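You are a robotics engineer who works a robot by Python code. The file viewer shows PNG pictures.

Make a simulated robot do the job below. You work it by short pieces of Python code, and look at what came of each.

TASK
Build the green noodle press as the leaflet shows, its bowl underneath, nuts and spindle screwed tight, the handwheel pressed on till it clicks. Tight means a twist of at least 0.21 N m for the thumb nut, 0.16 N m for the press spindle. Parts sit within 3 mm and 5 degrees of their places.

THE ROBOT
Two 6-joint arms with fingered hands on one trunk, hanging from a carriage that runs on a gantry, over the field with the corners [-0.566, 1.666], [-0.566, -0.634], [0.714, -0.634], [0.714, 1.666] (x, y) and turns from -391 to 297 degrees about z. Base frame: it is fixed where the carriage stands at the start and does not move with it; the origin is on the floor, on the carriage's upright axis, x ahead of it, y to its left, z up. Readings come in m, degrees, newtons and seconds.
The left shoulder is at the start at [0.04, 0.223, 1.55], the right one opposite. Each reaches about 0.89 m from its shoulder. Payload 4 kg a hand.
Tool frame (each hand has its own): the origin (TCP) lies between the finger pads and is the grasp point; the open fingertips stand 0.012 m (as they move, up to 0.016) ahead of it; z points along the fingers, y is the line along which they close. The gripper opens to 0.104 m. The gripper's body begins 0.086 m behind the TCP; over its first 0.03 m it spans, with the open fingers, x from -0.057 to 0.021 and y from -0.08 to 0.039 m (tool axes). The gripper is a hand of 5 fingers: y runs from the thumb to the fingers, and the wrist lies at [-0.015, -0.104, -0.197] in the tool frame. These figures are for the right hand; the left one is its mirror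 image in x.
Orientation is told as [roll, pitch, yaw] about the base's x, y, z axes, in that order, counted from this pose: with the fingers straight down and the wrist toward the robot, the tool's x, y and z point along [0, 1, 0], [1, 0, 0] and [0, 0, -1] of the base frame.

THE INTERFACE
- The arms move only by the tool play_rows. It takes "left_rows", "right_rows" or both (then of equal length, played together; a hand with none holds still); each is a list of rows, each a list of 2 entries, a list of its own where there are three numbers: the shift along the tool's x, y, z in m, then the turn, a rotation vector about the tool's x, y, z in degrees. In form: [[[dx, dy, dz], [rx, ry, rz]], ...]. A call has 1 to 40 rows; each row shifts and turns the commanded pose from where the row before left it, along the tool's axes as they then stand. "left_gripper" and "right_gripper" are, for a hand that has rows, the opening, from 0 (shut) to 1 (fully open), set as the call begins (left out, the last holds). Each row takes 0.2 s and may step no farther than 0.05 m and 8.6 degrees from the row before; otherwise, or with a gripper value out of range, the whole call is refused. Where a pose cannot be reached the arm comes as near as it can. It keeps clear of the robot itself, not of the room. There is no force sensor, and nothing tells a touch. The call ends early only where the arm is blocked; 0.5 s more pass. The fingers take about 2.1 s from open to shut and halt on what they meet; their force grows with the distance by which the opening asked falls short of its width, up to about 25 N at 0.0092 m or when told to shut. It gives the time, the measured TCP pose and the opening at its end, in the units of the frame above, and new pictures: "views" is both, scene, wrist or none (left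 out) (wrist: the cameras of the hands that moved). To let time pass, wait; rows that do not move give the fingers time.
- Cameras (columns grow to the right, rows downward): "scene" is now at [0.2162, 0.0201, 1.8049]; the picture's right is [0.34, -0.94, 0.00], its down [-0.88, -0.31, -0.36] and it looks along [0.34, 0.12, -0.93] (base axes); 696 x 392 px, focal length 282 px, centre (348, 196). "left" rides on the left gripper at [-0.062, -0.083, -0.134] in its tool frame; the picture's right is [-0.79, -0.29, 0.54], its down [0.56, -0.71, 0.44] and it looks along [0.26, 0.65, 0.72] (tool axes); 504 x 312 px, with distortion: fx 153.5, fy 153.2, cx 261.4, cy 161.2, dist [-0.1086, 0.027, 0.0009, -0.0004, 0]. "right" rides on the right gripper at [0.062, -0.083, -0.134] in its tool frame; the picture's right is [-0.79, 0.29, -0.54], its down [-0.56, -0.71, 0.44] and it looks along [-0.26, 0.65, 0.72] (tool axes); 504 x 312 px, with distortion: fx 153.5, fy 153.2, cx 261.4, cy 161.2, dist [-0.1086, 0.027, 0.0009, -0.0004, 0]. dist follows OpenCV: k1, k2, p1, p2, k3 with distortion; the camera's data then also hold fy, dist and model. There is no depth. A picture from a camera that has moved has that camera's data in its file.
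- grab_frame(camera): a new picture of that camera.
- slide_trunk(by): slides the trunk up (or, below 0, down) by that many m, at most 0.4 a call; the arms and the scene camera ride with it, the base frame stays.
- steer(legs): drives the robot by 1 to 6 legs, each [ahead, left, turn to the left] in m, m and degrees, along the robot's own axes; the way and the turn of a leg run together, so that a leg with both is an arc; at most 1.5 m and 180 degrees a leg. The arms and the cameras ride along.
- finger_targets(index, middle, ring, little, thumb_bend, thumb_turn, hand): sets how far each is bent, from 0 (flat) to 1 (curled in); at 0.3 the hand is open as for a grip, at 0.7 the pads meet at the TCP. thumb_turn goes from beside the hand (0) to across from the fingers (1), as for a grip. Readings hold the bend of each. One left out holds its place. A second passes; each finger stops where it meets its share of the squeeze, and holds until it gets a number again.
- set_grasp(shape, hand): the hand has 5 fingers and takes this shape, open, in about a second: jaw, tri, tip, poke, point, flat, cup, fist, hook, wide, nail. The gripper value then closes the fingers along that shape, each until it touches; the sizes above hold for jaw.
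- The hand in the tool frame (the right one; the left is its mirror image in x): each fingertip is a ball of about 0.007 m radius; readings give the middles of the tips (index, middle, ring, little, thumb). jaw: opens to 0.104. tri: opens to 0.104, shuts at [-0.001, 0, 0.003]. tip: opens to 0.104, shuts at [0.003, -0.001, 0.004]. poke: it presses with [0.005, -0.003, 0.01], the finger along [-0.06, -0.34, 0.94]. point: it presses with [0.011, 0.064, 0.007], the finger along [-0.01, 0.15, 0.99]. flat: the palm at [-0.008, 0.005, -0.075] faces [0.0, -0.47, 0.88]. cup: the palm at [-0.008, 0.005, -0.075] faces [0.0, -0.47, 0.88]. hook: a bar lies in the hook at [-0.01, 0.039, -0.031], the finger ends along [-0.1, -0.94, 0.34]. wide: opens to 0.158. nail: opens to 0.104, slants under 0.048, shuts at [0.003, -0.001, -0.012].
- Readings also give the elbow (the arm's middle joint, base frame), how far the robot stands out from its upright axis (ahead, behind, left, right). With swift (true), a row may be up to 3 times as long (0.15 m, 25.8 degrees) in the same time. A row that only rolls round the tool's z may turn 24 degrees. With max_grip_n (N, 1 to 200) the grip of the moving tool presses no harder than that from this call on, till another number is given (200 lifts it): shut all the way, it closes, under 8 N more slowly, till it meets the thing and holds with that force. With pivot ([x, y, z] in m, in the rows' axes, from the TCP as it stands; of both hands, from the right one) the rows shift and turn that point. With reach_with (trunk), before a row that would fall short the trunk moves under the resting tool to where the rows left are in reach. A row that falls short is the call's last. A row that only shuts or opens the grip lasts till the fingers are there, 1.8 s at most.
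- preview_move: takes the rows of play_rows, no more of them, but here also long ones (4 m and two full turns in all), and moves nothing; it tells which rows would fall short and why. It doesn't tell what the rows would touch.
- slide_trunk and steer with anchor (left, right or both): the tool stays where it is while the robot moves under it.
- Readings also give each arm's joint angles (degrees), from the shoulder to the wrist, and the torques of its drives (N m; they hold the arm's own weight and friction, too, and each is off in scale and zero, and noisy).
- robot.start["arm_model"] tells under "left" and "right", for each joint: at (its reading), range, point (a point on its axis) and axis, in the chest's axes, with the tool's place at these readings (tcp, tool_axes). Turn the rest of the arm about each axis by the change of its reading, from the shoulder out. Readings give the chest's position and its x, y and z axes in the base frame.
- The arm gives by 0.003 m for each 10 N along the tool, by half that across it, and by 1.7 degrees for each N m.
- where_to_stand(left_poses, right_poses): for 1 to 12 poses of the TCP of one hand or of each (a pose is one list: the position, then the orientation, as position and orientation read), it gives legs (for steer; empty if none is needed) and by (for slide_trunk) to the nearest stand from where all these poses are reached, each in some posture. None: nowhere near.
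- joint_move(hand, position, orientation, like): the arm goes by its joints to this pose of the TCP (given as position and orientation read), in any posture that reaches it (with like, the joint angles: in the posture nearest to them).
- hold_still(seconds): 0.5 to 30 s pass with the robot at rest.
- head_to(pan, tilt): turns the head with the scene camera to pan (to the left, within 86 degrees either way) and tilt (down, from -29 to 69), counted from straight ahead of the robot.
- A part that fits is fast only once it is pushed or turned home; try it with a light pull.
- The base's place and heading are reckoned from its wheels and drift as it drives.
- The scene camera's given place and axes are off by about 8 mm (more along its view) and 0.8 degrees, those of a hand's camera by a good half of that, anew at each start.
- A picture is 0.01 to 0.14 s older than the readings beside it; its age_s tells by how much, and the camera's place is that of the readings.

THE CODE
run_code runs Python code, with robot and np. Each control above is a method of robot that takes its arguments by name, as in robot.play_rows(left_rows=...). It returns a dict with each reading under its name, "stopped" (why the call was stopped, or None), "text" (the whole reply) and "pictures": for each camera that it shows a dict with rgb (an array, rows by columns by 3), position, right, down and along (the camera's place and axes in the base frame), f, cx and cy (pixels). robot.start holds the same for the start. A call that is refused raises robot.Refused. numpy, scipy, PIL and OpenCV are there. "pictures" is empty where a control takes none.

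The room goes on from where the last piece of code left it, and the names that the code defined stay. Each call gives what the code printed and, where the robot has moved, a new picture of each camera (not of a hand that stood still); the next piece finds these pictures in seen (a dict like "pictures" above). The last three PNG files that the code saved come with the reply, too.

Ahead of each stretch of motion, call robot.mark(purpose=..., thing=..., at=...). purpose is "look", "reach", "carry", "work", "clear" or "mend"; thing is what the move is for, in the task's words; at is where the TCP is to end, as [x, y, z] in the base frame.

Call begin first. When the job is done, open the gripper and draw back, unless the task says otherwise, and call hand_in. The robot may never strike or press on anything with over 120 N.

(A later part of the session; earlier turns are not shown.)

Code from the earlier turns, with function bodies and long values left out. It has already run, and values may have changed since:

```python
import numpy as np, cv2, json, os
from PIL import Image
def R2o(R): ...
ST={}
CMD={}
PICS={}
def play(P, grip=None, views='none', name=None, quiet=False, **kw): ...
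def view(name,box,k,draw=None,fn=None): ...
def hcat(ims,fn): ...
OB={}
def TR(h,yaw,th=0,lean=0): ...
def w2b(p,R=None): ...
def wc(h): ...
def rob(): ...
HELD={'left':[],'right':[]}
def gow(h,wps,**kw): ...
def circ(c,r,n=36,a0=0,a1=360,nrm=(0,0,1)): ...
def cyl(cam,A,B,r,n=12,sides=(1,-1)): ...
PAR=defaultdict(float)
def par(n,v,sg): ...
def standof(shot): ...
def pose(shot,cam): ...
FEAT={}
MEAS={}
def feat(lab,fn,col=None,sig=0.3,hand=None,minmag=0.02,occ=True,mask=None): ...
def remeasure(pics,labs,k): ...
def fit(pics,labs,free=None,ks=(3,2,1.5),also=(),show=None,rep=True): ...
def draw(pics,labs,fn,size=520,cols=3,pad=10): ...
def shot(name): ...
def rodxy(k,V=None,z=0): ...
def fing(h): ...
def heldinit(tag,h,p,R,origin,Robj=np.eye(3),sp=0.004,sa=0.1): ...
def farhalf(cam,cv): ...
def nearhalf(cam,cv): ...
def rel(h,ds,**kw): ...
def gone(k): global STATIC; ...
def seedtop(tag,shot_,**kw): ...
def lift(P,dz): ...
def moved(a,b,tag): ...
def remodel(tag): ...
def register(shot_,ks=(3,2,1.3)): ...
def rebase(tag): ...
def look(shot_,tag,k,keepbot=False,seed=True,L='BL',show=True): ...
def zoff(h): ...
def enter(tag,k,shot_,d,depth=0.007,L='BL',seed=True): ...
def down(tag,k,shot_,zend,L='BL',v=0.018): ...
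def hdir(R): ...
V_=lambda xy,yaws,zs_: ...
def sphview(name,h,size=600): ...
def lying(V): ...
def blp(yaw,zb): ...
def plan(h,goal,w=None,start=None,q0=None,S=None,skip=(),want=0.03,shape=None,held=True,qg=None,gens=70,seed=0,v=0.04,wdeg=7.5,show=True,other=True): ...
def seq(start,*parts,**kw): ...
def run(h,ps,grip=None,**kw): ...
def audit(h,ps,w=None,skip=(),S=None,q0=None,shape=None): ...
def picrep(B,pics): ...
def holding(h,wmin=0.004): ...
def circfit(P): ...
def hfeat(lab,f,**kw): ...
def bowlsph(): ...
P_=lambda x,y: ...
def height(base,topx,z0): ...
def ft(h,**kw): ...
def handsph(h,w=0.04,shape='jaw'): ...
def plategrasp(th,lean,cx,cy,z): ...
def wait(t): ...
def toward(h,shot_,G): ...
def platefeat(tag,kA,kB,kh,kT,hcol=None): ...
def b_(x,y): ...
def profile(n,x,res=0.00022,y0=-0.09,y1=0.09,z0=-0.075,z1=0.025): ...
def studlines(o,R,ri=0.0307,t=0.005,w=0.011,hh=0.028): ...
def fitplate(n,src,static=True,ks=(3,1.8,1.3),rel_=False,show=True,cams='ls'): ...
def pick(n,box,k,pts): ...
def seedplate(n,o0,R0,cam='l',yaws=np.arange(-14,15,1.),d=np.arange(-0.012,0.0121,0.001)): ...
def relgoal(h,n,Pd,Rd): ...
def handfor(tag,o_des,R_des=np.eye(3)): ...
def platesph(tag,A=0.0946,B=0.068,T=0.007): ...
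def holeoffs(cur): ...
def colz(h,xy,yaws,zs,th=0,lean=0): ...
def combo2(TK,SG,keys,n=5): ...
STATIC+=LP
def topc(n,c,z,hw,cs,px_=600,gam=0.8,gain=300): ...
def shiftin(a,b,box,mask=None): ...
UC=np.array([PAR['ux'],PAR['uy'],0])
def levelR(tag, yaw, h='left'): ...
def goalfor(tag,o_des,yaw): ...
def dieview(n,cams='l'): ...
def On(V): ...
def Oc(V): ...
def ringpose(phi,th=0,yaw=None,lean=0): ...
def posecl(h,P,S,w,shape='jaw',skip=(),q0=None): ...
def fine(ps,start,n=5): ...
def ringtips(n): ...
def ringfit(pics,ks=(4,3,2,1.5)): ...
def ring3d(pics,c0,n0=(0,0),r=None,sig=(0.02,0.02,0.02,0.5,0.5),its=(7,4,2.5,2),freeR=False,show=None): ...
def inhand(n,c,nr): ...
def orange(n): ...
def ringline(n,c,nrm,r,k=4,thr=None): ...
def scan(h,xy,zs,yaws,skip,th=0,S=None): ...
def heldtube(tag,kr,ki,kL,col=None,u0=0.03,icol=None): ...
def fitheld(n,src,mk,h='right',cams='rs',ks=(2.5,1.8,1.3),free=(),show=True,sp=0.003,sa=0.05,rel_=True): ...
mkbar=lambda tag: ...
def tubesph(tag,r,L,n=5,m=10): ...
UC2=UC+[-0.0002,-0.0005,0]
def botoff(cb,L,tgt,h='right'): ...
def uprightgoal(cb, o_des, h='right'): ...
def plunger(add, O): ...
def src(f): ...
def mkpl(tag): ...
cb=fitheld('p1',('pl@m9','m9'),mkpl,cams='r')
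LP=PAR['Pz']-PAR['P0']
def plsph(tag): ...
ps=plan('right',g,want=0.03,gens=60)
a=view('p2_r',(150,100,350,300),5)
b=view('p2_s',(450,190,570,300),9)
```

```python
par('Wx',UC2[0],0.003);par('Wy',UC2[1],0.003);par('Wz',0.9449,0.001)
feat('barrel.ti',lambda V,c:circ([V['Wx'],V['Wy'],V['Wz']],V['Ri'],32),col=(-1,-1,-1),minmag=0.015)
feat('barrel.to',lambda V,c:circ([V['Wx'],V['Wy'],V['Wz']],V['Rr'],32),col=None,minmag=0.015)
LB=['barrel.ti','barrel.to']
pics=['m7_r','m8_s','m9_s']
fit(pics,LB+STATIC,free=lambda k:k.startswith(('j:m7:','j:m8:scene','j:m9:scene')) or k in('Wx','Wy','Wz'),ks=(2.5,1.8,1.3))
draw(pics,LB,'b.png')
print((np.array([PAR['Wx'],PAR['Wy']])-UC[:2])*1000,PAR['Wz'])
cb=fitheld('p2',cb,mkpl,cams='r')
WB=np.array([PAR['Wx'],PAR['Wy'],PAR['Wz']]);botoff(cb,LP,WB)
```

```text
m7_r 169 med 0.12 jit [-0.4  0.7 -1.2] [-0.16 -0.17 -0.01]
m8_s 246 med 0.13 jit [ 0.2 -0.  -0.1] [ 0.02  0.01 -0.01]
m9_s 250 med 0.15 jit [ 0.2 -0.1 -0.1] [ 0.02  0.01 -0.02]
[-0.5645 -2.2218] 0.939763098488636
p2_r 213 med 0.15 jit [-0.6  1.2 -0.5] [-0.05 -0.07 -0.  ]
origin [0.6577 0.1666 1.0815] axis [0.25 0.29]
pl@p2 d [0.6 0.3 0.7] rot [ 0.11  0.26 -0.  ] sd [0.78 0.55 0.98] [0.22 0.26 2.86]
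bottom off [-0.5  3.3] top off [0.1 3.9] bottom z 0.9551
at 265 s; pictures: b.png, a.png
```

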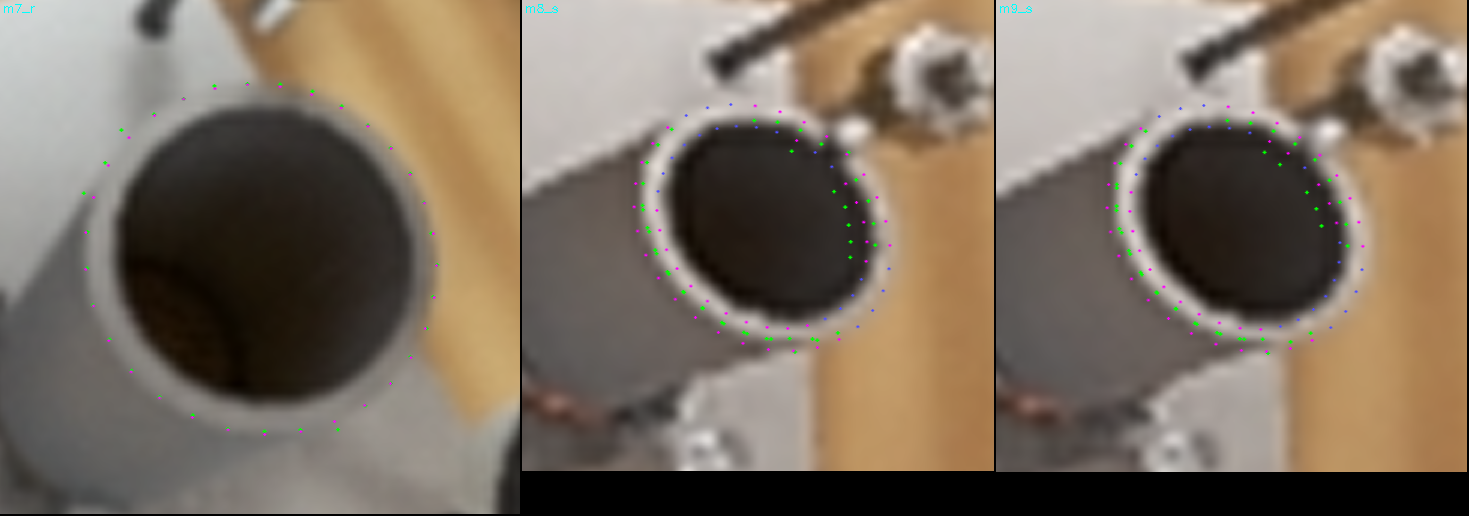

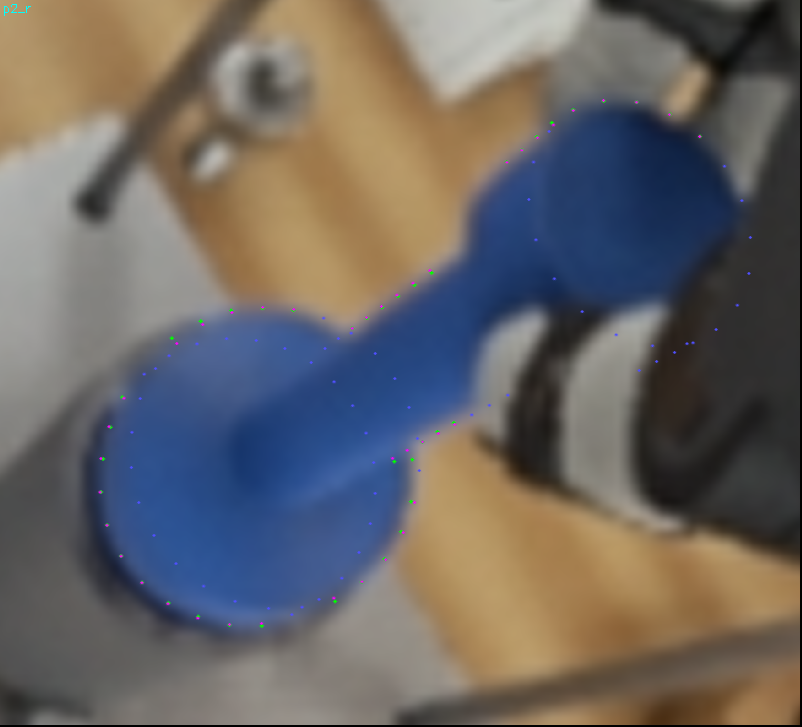

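```python
par('Wx',UC2[0],0.003);par('Wy',UC2[1],0.003);par('Wz',0.9449,0.002)
feat('barrel.ti',lambda V,c:circ([V['Wx'],V['Wy'],V['Wz']],V['Ri'],32),col=(1,1,1),minmag=0.015)
feat('barrel.to',lambda V,c:circ([V['Wx'],V['Wy'],V['Wz']],V['Rr'],32),col=(1,-0.2,-1.5),minmag=0.015)
for n in pics:
    for l in LB: MEAS.pop((n,l),None)
fit(pics,LB+STATIC,free=lambda k:k.startswith(('j:m7:','j:m8:scene','j:m9:scene')) or k in('Wx','Wy','Wz'),ks=(2.5,1.8,1.3))
draw(pics,LB,'b.png')
print((np.array([PAR['Wx'],PAR['Wy']])-UC[:2])*1000,PAR['Wz'])
WB=np.array([PAR['Wx'],PAR['Wy'],PAR['Wz']]);botoff(cb,LP,WB)
```

```text
m7_r 192 med 0.19 jit [ 0.2  0.3 -0.2] [-0.07 -0.04 -0.01]
m8_s 267 med 0.10 jit [-0.   0.2 -0.3] [ 0.01  0.01 -0.  ]
m9_s 271 med 0.12 jit [-0.1  0.1 -0.3] [ 0.01  0.01 -0.01]
[-0.6381 -0.1506] 0.9468336803595466
bottom off [-0.4  1.2] top off [0.1 1.9] bottom z 0.9551
at 265 s; pictures: b.png
```

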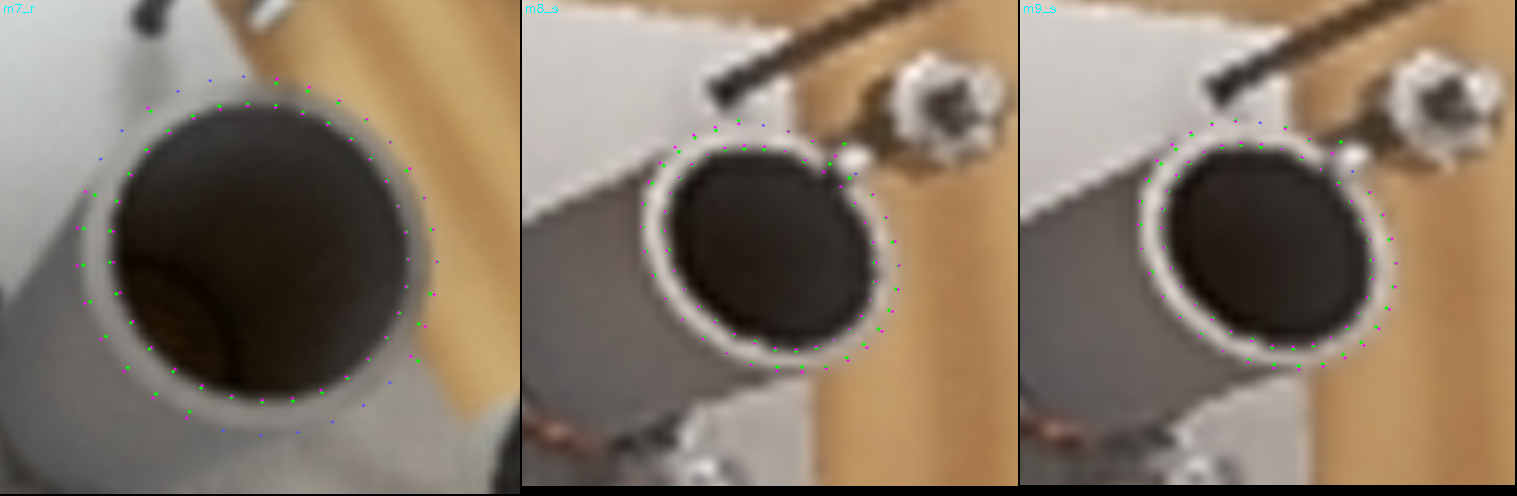

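```python
g=uprightgoal(cb,WB+[0,0,LP+0.002])
print((g[0]-wc('right')[0])*1000)
r=gow('right',[g],v=0.005)
shot('w1');cb=fitheld('w1',cb,mkpl,cams='r');botoff(cb,LP,WB)
Image.fromarray(view('w1_r',(180,160,280,250),10,draw=[(circ(WB,PAR['Rr'],40)[0],(0,255,0)),(circ(WB,PAR['Ri'],40)[0],(255,0,0))])).save('b.png')
print(ST['right_torques'] if 'right_torques' in ST else [k for k in ST if k.startswith('right')])
```

```text
[-0.1092 -1.819  -6.2927]
right t 265.6 p [0.6575 0.1632 1.0687] o [  0.6  -0.3 -59.9] w 0.0205 | off mm [ 0.2 -0.1 -0. ] deg [-0.31  0.26  0.09]
w1_r 208 med 0.13 jit [-0.9  0.8 -1. ] [-0.08 -0.05  0.04]
origin [0.6569 0.164  1.075 ] axis [0.03 0.16]
pl@w1 d [-0.3 -0.2 -0.4] rot [-0.04 -0.17  0.  ] sd [0.79 0.56 1.  ] [0.22 0.27 2.86]
bottom off [-0.7 -1.1] top off [-0.6 -0.7] bottom z 0.9486
['right_position', 'right_orientation', 'right_grip_width', 'right_shape', 'right_bend', 'right_fingertips', 'right_joint angles', 'right_joint torques', 'right_elbow', 'right hand out of reach, approached as far as the arm can', "right joints allow a turn about the tool's z of"]
at 266 s; pictures: scene, right, a.png, b.png
```

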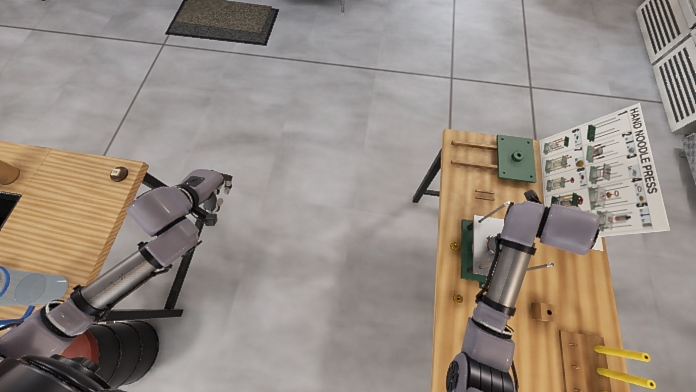

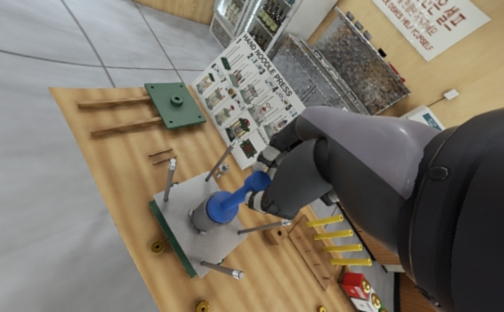

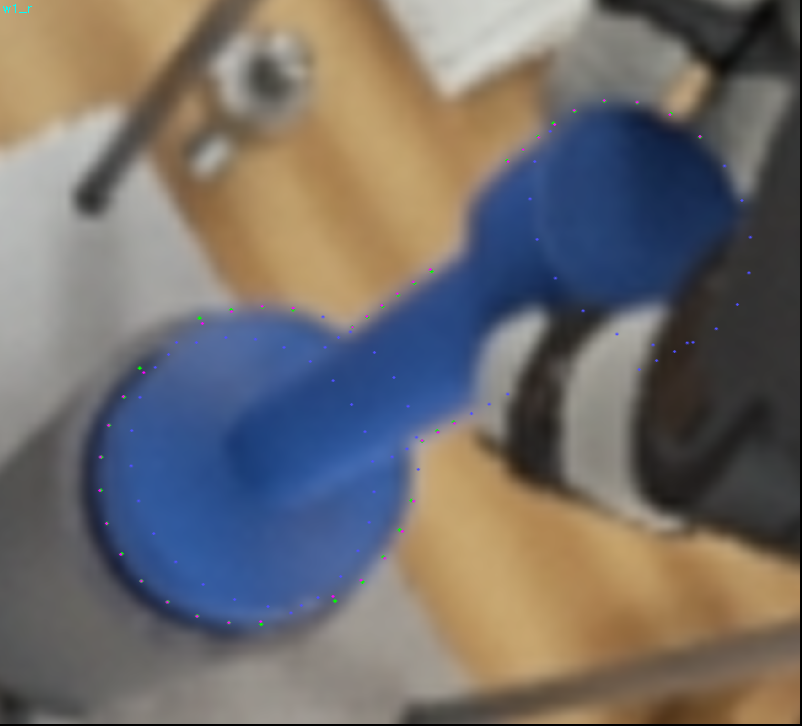

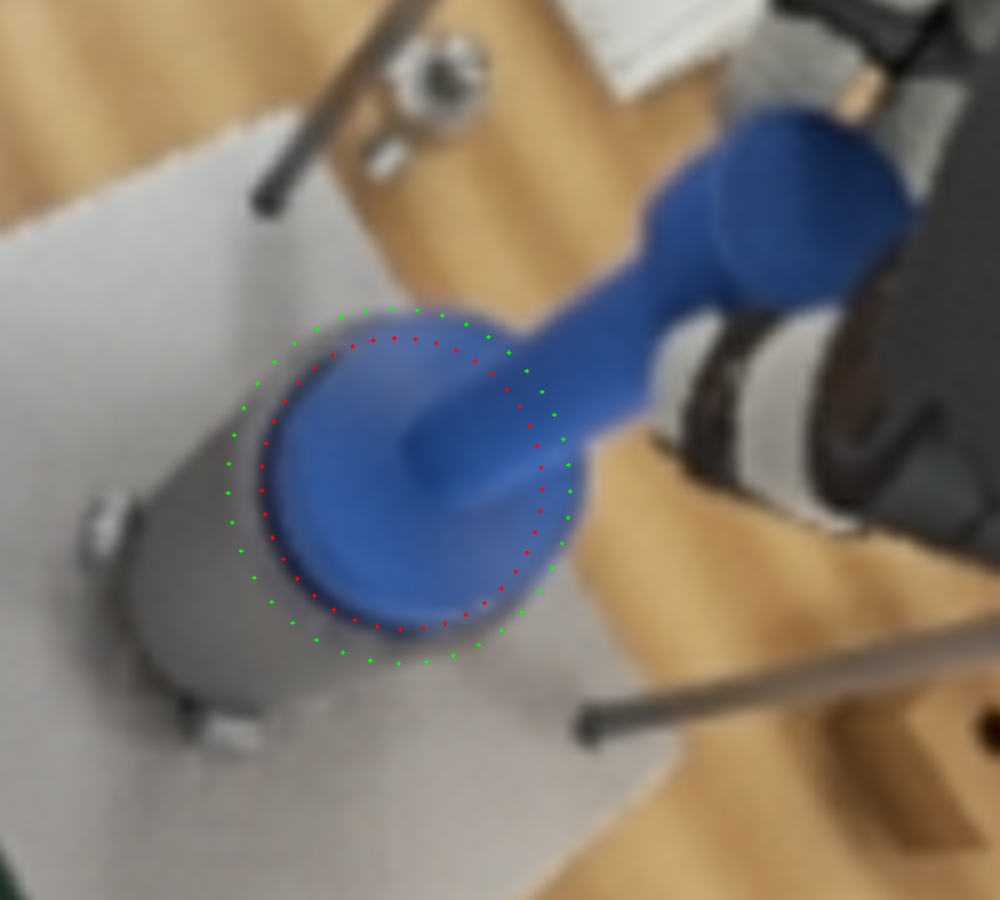

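```python
tq=lambda h:np.array(ST[h+'_joint torques'])
print(tq('right'))
r=rel('right',[[0.0005,0.0007,-0.001],[0.0005,0.0007,-0.009]],v=0.003,blend=0.001);print(tq('right'));fing('right')
shot('w2');cb=fitheld('w2',cb,mkpl,cams='r');botoff(cb,LP,WB)
Image.fromarray(view('w2_r',(180,160,280,250),10,draw=[(circ(WB,PAR['Rr'],40)[0],(0,255,0)),(circ(WB,PAR['Ri'],40)[0],(255,0,0))])).save('b.png')
```

```text
[16.96  2.93  0.06  9.27 -1.45  0.49  0.05]
right t 266.7 p [0.6572 0.164  1.0592] o [  0.8  -0.3 -60. ] w 0.0205 | off mm [-0.6  0.  -0.5] deg [-0.21  0.09 -0.01]
[16.06  1.92 -0.1  10.02 -1.65  0.46  0.01]
right w 0.0205 bend [0.62, 0.63, 1.0, 1.0, 0.62, 1.0] tips [[7.0, 17.2, 5.0], [-9.7, 17.0, 4.5], [-0.2, -17.4, 2.7]]
w2_r 196 med 0.13 jit [ 0.1  0.6 -0.5] [-0.11 -0.03  0.05]
origin [0.6579 0.1657 1.0676] axis [0.15 0.64]
pl@w2 d [1.1 0.7 1.5] rot [-0.13  0.51 -0.  ] sd [0.78 0.56 1.  ] [0.22 0.26 2.86]
bottom off [ 0.1 -0.4] top off [0.4 1. ] bottom z 0.9412
at 267 s; pictures: scene, right, a.png, b.png
```

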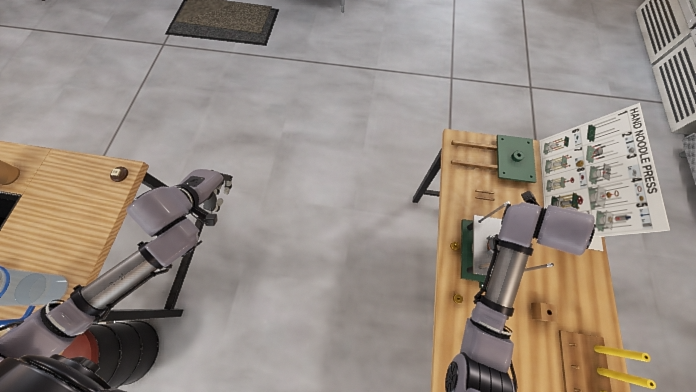

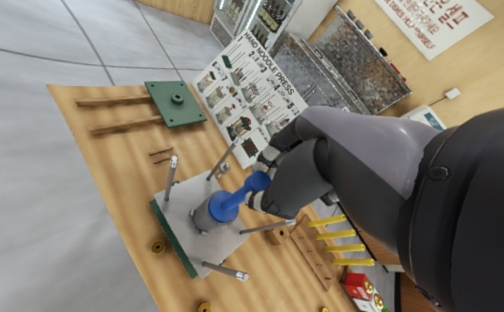

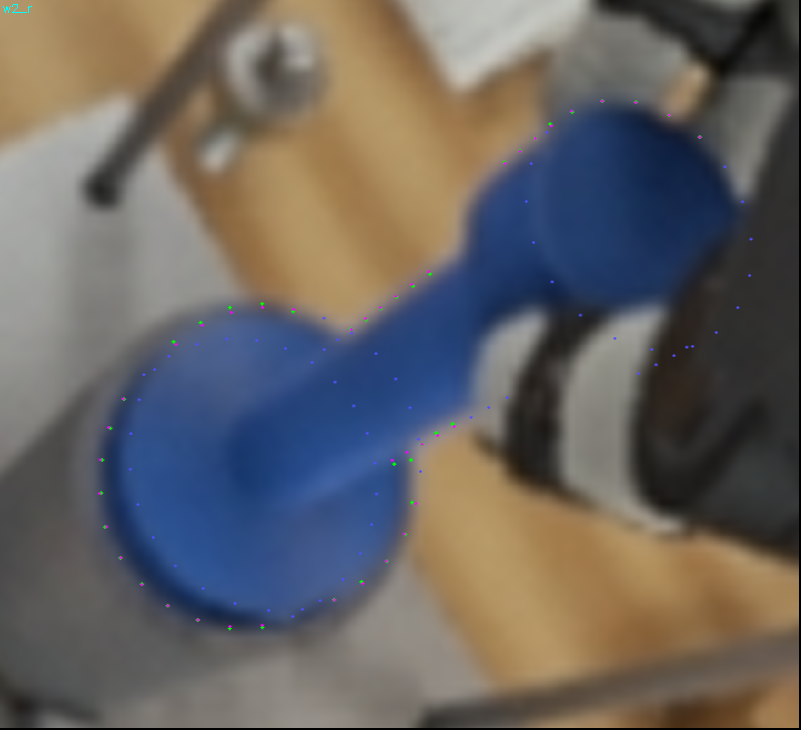

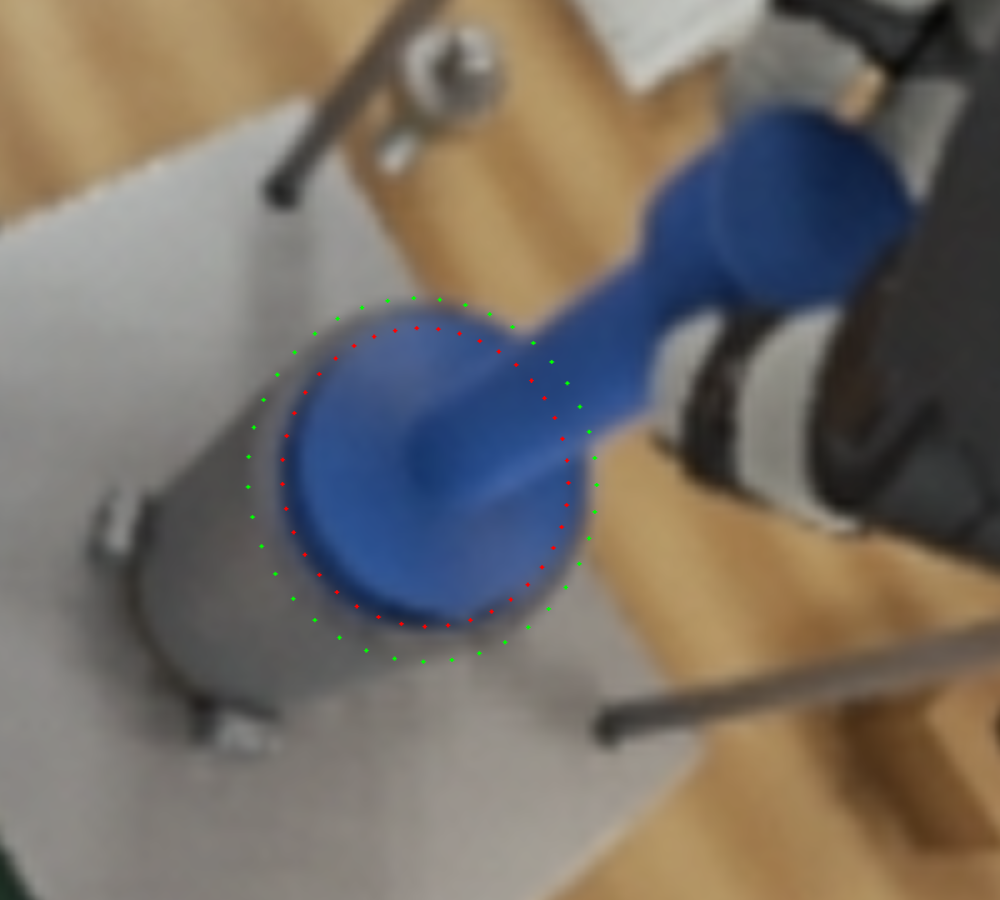

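```python
print(OB['die'],[ (k,round(PAR[k],4)) for k in PAR if ':' not in k and k[0] in 'DdOo'])
r=rel('right',[[0,-0.0003,-0.084]],v=0.018);print(tq('right'));fing('right')
shot('w3')
Image.fromarray(view('w3_r',(160,130,320,280),6)).save('b.png')
```

```text
('c', np.float64(0.6581724318933048), np.float64(0.16491048651104454), 0.0295, 0.8378, 0.8503) [('dx', np.float64(0.075)), ('dy', np.float64(0.05)), ('Ox', np.float64(0.8061)), ('Oy', np.float64(0.1882)), ('Oz', np.float64(0.7412)), ('Or', np.float64(0.0305)), ('Oi', np.float64(0.0238)), ('Dx', np.float64(0.6223)), ('Dy', np.float64(0.0081)), ('Dz', np.float64(0.7518)), ('Dr', np.float64(0.0277)), ('D0', np.float64(0.7411)), ('Ot', np.float64(0.0019)), ('Oa', np.float64(-0.0259)), ('Ob', np.float64(0.0531))]
right t 268.4 p [0.6583 0.1633 0.9775] o [  1.   -0.2 -60. ] w 0.0199 | off mm [ 0.5 -0.4  1.8] deg [-0.03 -0.03 -0.01]
[15.88  3.01 -0.11  9.98 -1.7   0.49  0.06]
right w 0.0199 bend [0.62, 0.63, 1.0, 1.0, 0.62, 1.0] tips [[6.5, 18.3, 4.5], [-9.7, 17.0, 4.5], [-0.2, -17.4, 2.7]]
at 268 s; pictures: scene, right, b.png
```

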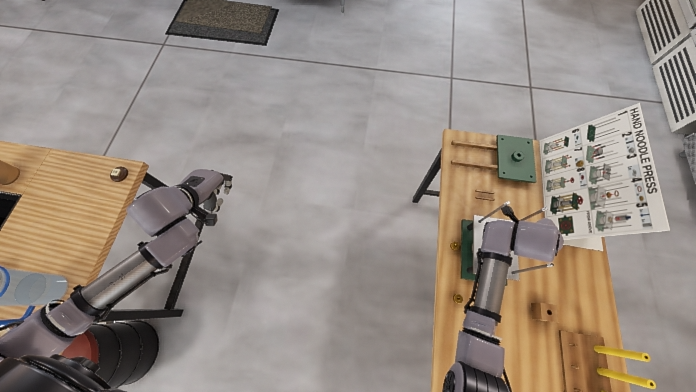

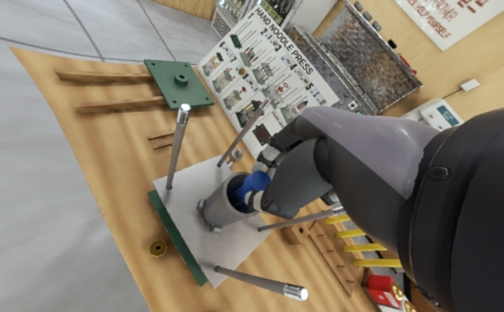

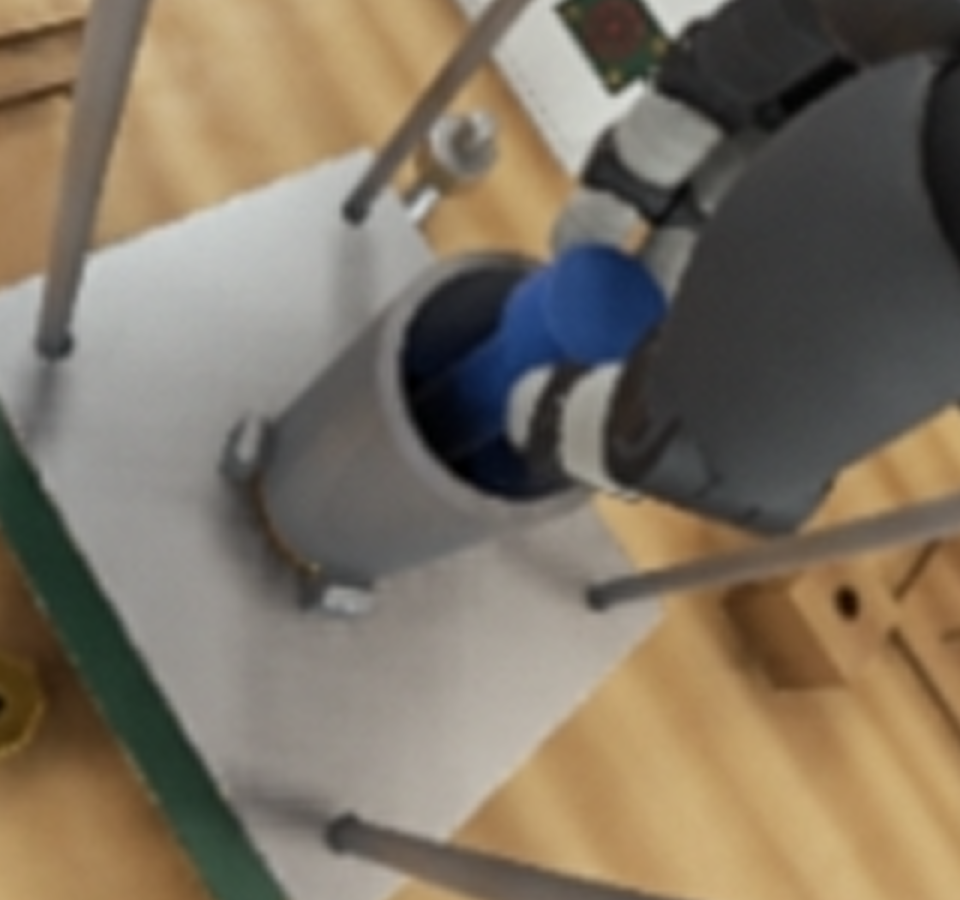

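```python
r=rel('right',[[0,0,-0.008]],v=0.003);print(tq('right'));fing('right')
shot('w4')
def mkhead(tag): 
    L=mkpl(tag);return [l for l in L if l.split('.')[1] in('ht','hc')]
fit(['w3_r','w4_r'],STATIC+['barrel.ti'],free=lambda k:k.startswith(('j:w3:','j:w4:')),ks=(2.5,1.8,1.3))
for n in('w3','w4'): print(pose(n,'right')[0])
hcat([view(n+'_r',(220,150,300,230),10) for n in('w2','w4')],'b.png')
```

```text
right t 269.4 p [0.6592 0.1631 0.9696] o [  1.1  -0.4 -59.9] w 0.0196 | off mm [ 1.4 -0.6  1.9] deg [-0.15 -0.22  0.09]
[13.34  3.06 -0.2   8.1  -1.19  0.27  0.04]
right w 0.0196 bend [0.62, 0.63, 1.0, 1.0, 0.62, 1.0] tips [[6.5, 18.3, 4.5], [-9.7, 17.0, 4.5], [-0.2, -17.4, 2.7]]
w3_r 169 med 0.15 jit [-0.8  0.2 -0. ] [-0.1  -0.13  0.07]
w4_r 168 med 0.17 jit [-0.3  0.6 -0. ] [-0.14 -0.1   0.05]
[0.6578 0.163  0.9766]
[0.6588 0.1633 0.9701]
at 269 s; pictures: scene, right, b.png
```

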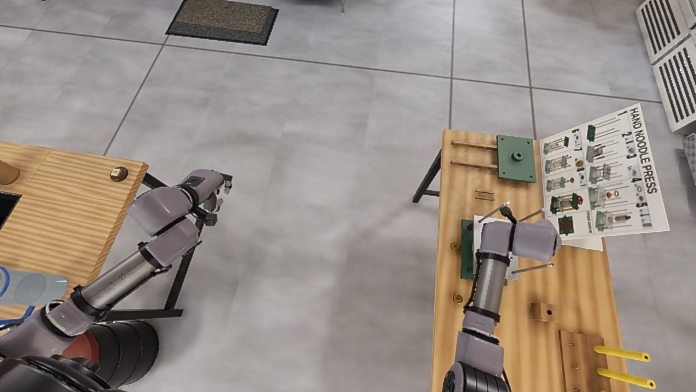

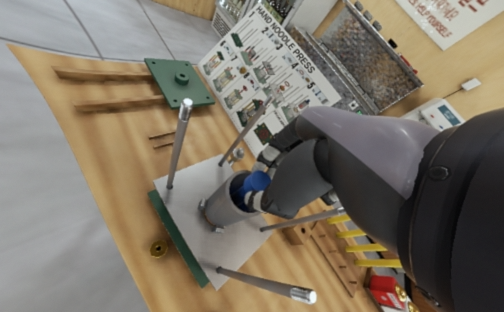

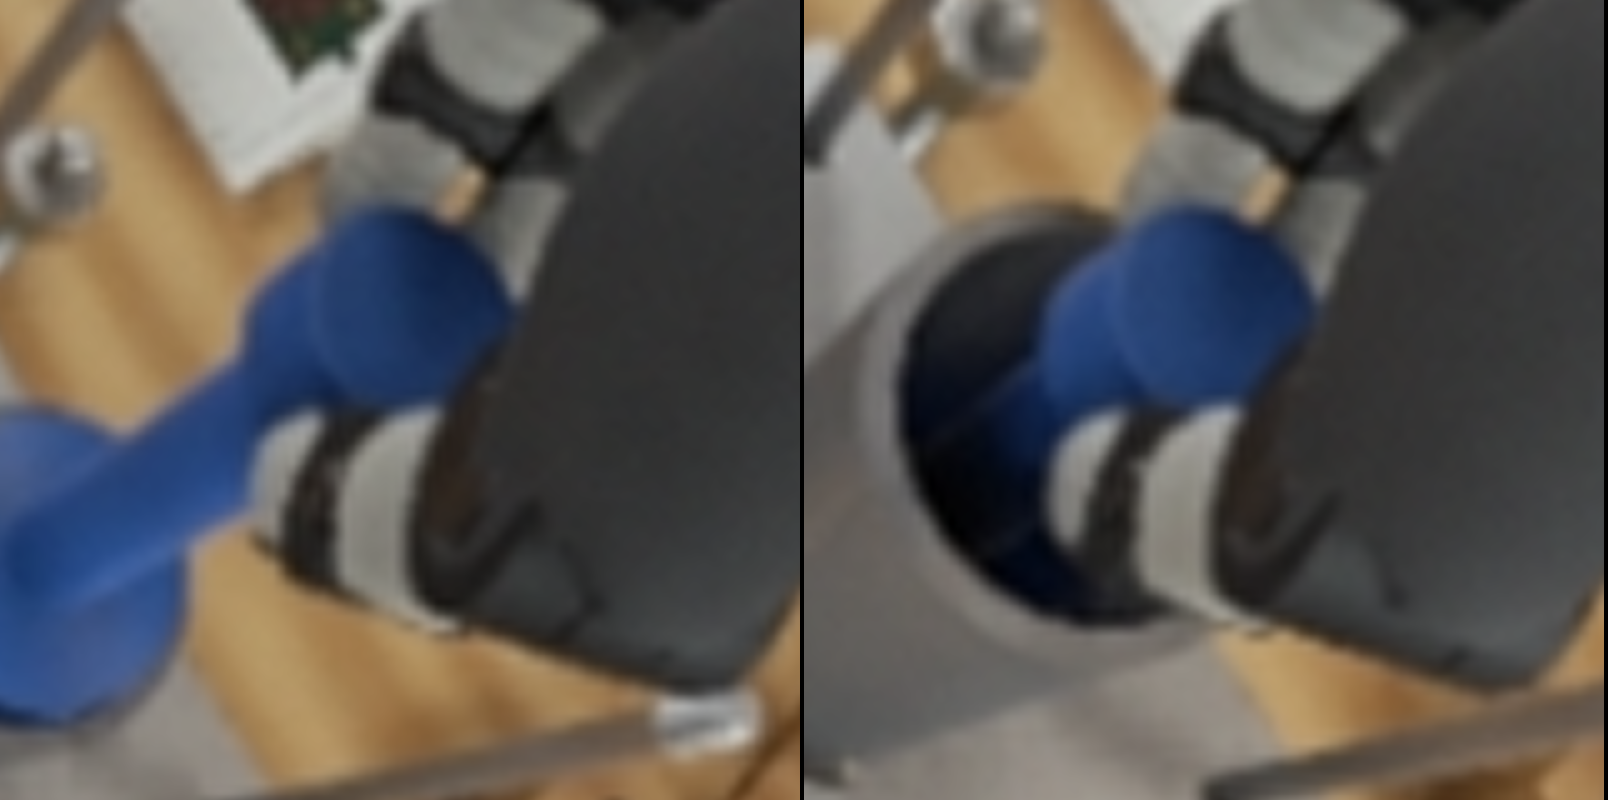

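```python
yaws=list(range(-135,61,15))
S0=rob();print(S0)
for S_ in (S0,S0+[0.07,-0.02,0,0]):
    print('stand',S_.round(3))
    for k in('FL','FR','BL','BR'):
        print(k,{y:v for y,v in scan('right',rodxy(k),[1.18,1.08,0.983],yaws,(),S=S_).items() if v>0})
    for i in (1,2,3,4):
        print('Y',i,{y:v for y,v in scan('right',(PAR['Y%dx'%i],PAR['Y%dy'%i]),[0.893,0.94],yaws,(),S=S_).items() if v>0})
```

```text
[  0.1922   0.6166 -10.7      1.4795]
stand [  0.192   0.617 -10.7     1.48 ]
FL {-105: 4, -90: 10, -75: 13, -60: 15, -45: 17, -30: 21, -15: 22, 0: 21, 15: 20, 30: 17, 45: 13, 60: 7}
FR {-90: 2, -75: 7, -60: 9, -45: 10, -30: 10, -15: 12, 0: 13, 15: 14, 30: 18, 45: 23, 60: 15}
BL {-90: 13, -75: 19, -60: 22, -45: 25, -30: 26, -15: 27, 0: 27, 15: 26, 30: 22}
BR {-75: 4, -60: 8, -45: 13, -30: 21, -15: 21, 0: 23, 15: 26, 30: 32, 45: 30, 60: 17}
Y 1 {-105: 10, -90: 19, -75: 23, -60: 20, -45: 19, -30: 10}
Y 2 {-120: 17, -105: 25, -90: 30, -75: 25, -60: 17, -45: 13, -30: 16}
Y 3 {-135: 19, -120: 28, -105: 34, -90: 31, -75: 19, -60: 10, -45: 3, -30: 11}
Y 4 {-135: 29, -120: 35, -105: 29, -90: 22, -75: 12, -30: 15}
stand [  0.262   0.597 -10.7     1.48 ]
FL {-90: 6, -75: 10, -60: 11, -45: 14, -30: 16, -15: 15, 0: 15, 15: 15, 30: 14, 45: 11, 60: 5}
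FR {-90: 2, -75: 6, -60: 8, -45: 6, -30: 2, 15: 1, 45: 9, 60: 14}
BL {-105: 1, -90: 6, -75: 11, -60: 14, -45: 17, -30: 19, -15: 22, 0: 25, 15: 25, 30: 22, 45: 16, 60: 8}
BR {-60: 3, -45: 8, 60: 30}
Y 1 {-135: 17, -120: 28, -105: 34, -90: 37, -75: 26, -60: 16, -45: 10, -30: 10, -15: 15}
Y 2 {-135: 30, -120: 37, -105: 38, -90: 31, -75: 20, -60: 8, -30: 4, -15: 14}
Y 3 {-135: 37, -120: 30, -105: 22, -90: 15, -75: 12, -15: 3}
Y 4 {-135: 23, -120: 14, -105: 7, -90: 3}
at 269 s; pictures: none, as the robot has not moved
```

```python
HELD['right']=[]
OB['plunger']=('c',WB[0],WB[1],0.0137,0.94,0.976);OB['barrel']=('c',WB[0],WB[1],0.0296,0.8378,0.946)
YZ=PAR['Yz']
def ytop(i): return np.array([PAR['Y%dx'%i],PAR['Y%dy'%i],YZ])
GD=0.012
def ygrasp(i,yaw):
    R=TR('right',yaw);return ytop(i)-R@np.array([-0.001,0.0008,0])-[0,0,GD],R
def via(h,up,goal,dn,w,skip=(),want=0.03,seed=0,gens=60,v=0.04,shape=None):
    # straight up, planned curve, straight down
    A=lift(wc(h),up);B=lift(goal,dn)
    mid=plan(h,B,w=w,start=A,want=want,gens=gens,seed=seed,skip=skip,v=v,shape=shape)
    pre=[lift(wc(h),up*u) for u in ((0.35,1) if up>0.012 else (1,))] if up>0 else []
    post=[lift(goal,dn*u) for u in ((0.35,0) if dn>0.012 else (0,))] if dn>0 else []
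    ps=pre+mid+post;audit(h,fine(ps,wc(h),3),w=w,skip=skip,shape=shape);return ps
gY=lift(ygrasp(4,-120),GD+0.024)
ps=via('right',0.022,gY,0.0,0.04,want=0.03)
for p,R in ps: print(p.round(3),R2o(R).round(0))
```

```text
right plan rows 17 len 0.59 (direct 0.55) minclear 0.009 lack 0.003 margin 25 q5 -61 q [-25.  54.  69.  22. -61. 112.]
right rows 57 err 0.0000 margin 25 jump 2 q5 -61 [-25.  54.  69.  22. -61. 112.] [(0.0055, 'plunger', 't4'), (0.0132, 'barrel', 't1'), (0.0195, 'Y4', 't1')]
[0.658 0.163 0.975] [  1.  -0. -60.]
[0.658 0.163 0.99 ] [  1.  -0. -60.]
[0.657 0.146 0.998] [  3.  -1. -62.]
[0.651 0.112 1.012] [  5.  -1. -65.]
[0.637 0.079 1.02 ] [  7.  -1. -69.]
[0.616 0.048 1.022] [  8.  -0. -73.]
[0.591 0.02  1.018] [  8.   1. -77.]
[ 0.564 -0.005  1.011] [  7.   2. -81.]
[ 0.535 -0.027  1.003] [  6.   2. -85.]
[ 0.505 -0.047  0.994] [  4.   3. -89.]
[ 0.474 -0.066  0.985] [  3.   3. -93.]
[ 0.442 -0.084  0.977] [  1.   3. -97.]
[ 0.409 -0.101  0.97 ] [  -0.    2. -100.]
[ 0.376 -0.117  0.963] [  -2.    1. -104.]
[ 0.342 -0.132  0.958] [  -3.    0. -108.]
[ 0.308 -0.147  0.952] [  -3.   -1. -111.]
[ 0.274 -0.16   0.947] [  -3.   -2. -115.]
[ 0.24  -0.172  0.937] [  -2.   -1. -119.]
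[ 0.229 -0.174  0.93 ] [   0.    0. -120.]
at 269 s; pictures: none, as the robot has not moved
```

```python
def mark(purpose,thing,P): robot.mark(purpose=purpose,thing=thing,at=[round(float(x),4) for x in w2b(P[0],P[1])[0]])
mark('clear','blue plunger',ps[1])
play({'right':[CMD['right']]},0.04/0.104)
mark('reach','yellow spacer',ygrasp(4,-120))
r=run('right',ps)
shot('y4a')
fit(['y4a_r','y4a_s'],STATIC,free=lambda k:k.startswith('j:y4a:'),ks=(2.5,1.8,1.3))
Pm,Rm=pose('y4a','right');print(Pm,'top in tool',(Rm.T@(ytop(4)-Pm)*1000).round(1))
draw(['y4a_r'],[l for l in STATIC if l[0]=='Y'],'a.png',size=900)
Image.fromarray(view('y4a_s',(460,195,560,295),9)).save('b.png')
```

```text
right t 271.0 p [0.658  0.1644 0.9679] o [  1.1  -0.4 -59.9] w 0.0402 | off mm [0.2 0.7 0.2] deg [-0.15 -0.22  0.09]
right t 275.3 p [ 0.2285 -0.1729  0.9299] o [   0.2    0.1 -120. ] w 0.0402 | off mm [-0.6  1.   0. ] deg [-0.01 -0.22 -0.01]
y4a_r 86 med 0.23 jit [-0.8 -0.2  0.5] [0.03 0.09 0.12]
y4a_s 209 med 0.10 jit [-0.1  0.1 -0.3] [ 0.01  0.02 -0.01]
[ 0.2284 -0.1736  0.9304] top in tool [ 0.3  1.1 24.5]
at 275 s; pictures: scene, right, a.png, b.png
```

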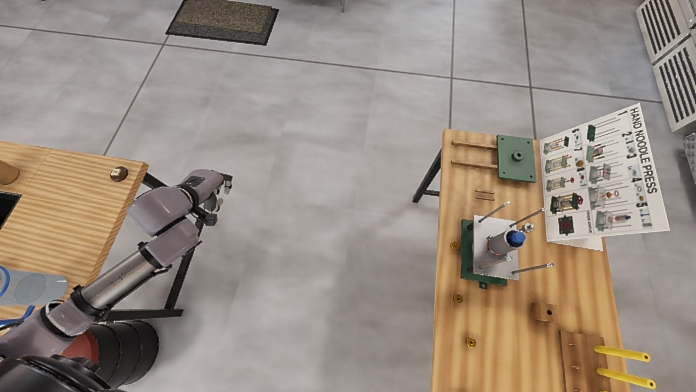

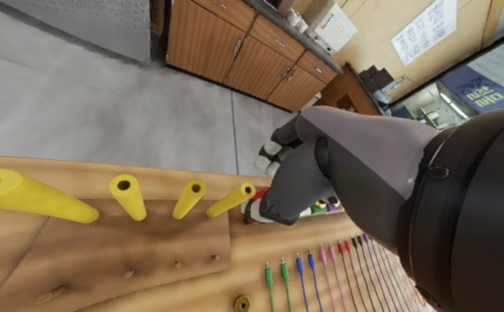

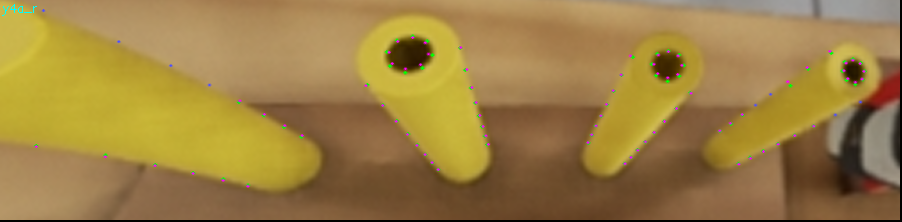

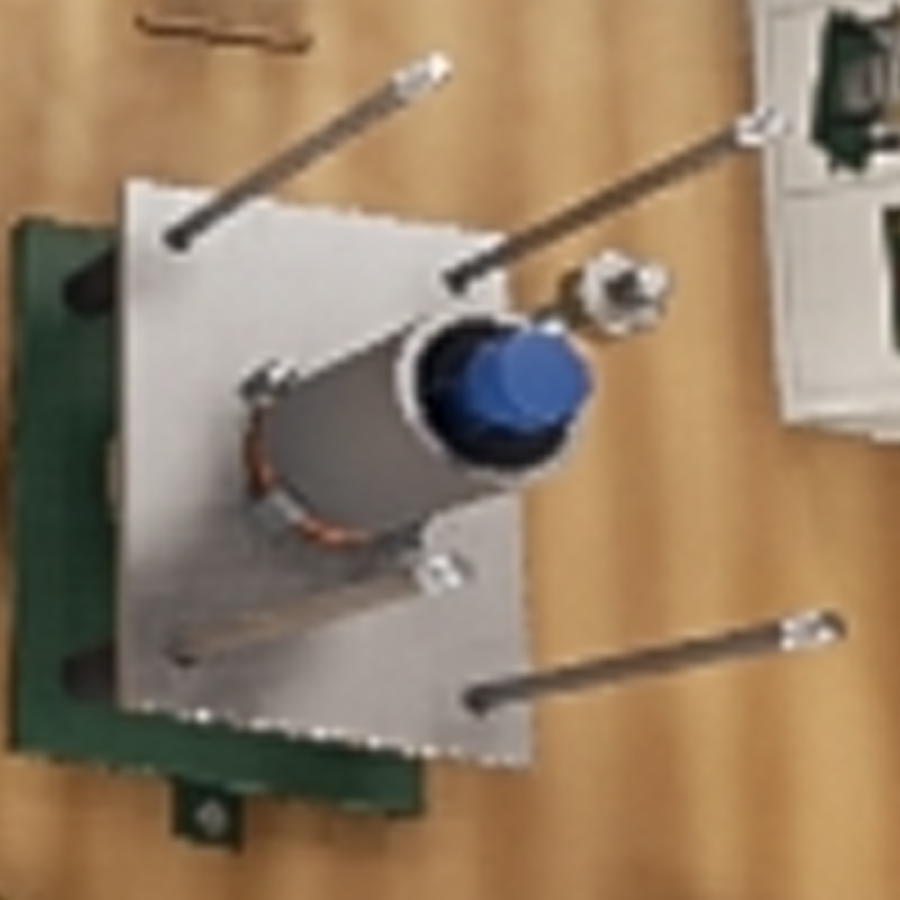

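```python
YEL=(-0.5,-1,1)
par('YL',0.158,0.002)
def ypick(i,yaw,n):
    g=relgoal('right',n,*ygrasp(i,yaw))
    r=gow('right',[lift(g,0.016),g],v=0.014,blend=0.008)
    n2='y%db'%i;shot(n2)
    fit([n2+'_r'],STATIC,free=lambda k:k.startswith('j:%s:'%n2),ks=(2.5,1.8,1.3))
    Pm,Rm=pose(n2,'right');t=Rm.T@(ytop(i)-Pm);print('top in tool',(t*1000).round(1))
    return n2,t
n2,t=ypick(4,-120,'y4a')
Image.fromarray(view(n2+'_r',(190,130,310,240),8,draw=[(circ(ytop(4),PAR['Yr'],20)[0],(255,0,255))])).save('a.png')
```

```text
right t 276.4 p [ 0.2305 -0.175   0.8926] o [   0.1    0.1 -120.2] w 0.0402 | off mm [ 0.3 -0.1 -0.8] deg [ 0.08 -0.28 -0.2 ]
y4b_r 67 med 0.27 jit [-0.1 -0.2  0.6] [0.02 0.02 0.02]
top in tool [ -1.5   0.2 -12.4]
at 276 s; pictures: scene, right, a.png
```

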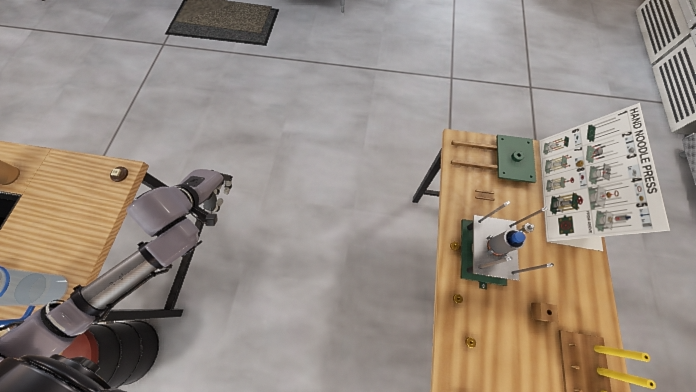

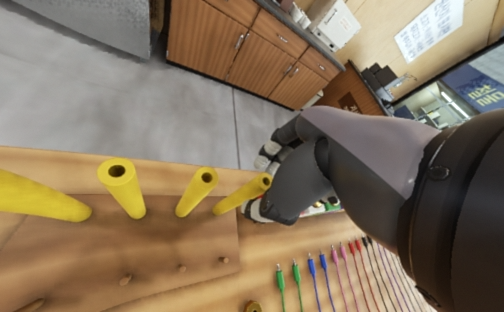

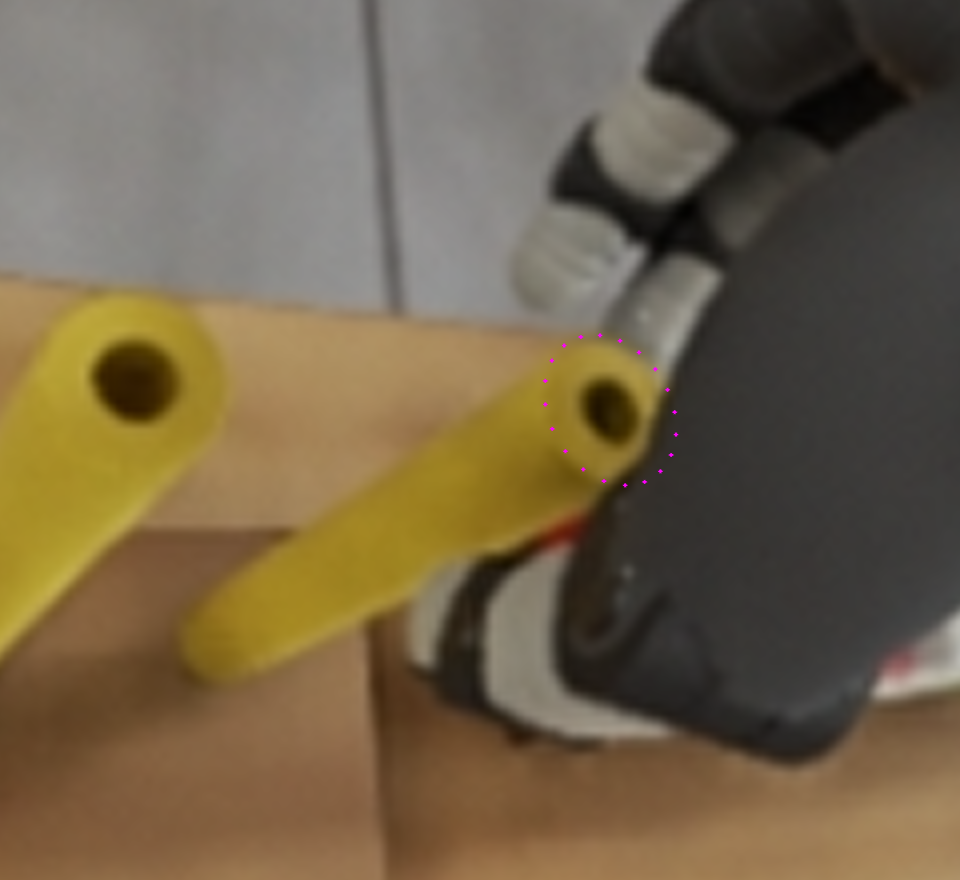

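```python
def mky(tag):
    hfeat(tag+'.c',lambda V,c,o,R:cyl(c,o-R[:,2]*0.05,o-R[:,2]*(V['YL']-0.003),V['Yr'],14),col=YEL,minmag=0.02)
    hfeat(tag+'.u',lambda V,c,o,R:cyl(c,o-R[:,2]*0.002,o-R[:,2]*0.045,V['Yr'],6),col=YEL,minmag=0.02)
    hfeat(tag+'.t',lambda V,c,o,R:circ(o,V['Yr'],20,nrm=R[:,2]),col=YEL,mask=farhalf,minmag=0.02)
    hfeat(tag+'.b',lambda V,c,o,R:circ(o-R[:,2]*V['YL'],V['Yr'],20,nrm=R[:,2]),col=YEL,mask=nearhalf,minmag=0.02)
    hfeat(tag+'.h',lambda V,c,o,R:circ(o,V['Yh'],12,nrm=R[:,2]),col=(1,1,0),minmag=0.02,sig=0.4,mask=lambda cam,cv:np.full(len(cv[0]),cam['cam']=='right'))
    return [tag+s_ for s_ in('.c','.u','.t','.b','.h')]
def ylift(i,n2,k,dz=0.10):
    play({'right':[CMD['right']]},0.009/0.104,max_grip_n=16);fing('right')
    gone('Y%d'%i)
    heldinit('Y%d@%s'%(i,n2),'right',*pose(n2,'right'),ytop(i))
    mark('carry','yellow spacer',(rodxy(k,z=0.984),TR('right',-60)))
    rel('right',[[0,0,dz]],v=0.025);fing('right')
    n3='y%dc'%i;shot(n3)
    return fitheld(n3,('Y%d@%s'%(i,n2),n2),mky,cams='r',ks=(3,2,1.3))
cb=ylift(4,n2,'BL')
```

```text
right t 277.9 p [ 0.2299 -0.1756  0.8938] o [   0.1    0.  -120.2] w 0.0147 | off mm [-0.3 -0.7  0.4] deg [-0.01 -0.23 -0.2 ]
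right w 0.0147 bend [0.65, 0.67, 0.99, 0.99, 0.64, 1.0] tips [[7.0, 13.9, 3.9], [-10.1, 11.8, 3.3], [-0.6, -14.2, 1.4]]
right t 279.8 p [ 0.2314 -0.1739  0.9932] o [   0.2    0.1 -120.2] w 0.0142 | off mm [ 1.2  1.  -0.2] deg [ 0.03 -0.36 -0.2 ]
right w 0.0142 bend [0.66, 0.67, 1.0, 1.0, 0.64, 1.0] tips [[6.7, 12.9, 2.9], [-9.8, 11.5, 3.3], [-0.6, -14.2, 1.4]]
y4c_r 125 med 0.24 jit [-0.2  0.1  0.5] [0.05 0.04 0.04]
origin [ 0.2258 -0.1768  1.0023] axis [-1.38 -0.98]
Y4@y4c d [-3.9 -2.9 -4.2] rot [ 1.05 -1.34  0.  ] sd [1.12 0.71 1.46] [0.22 0.29 2.86]
at 280 s; pictures: scene, right, a.png
```

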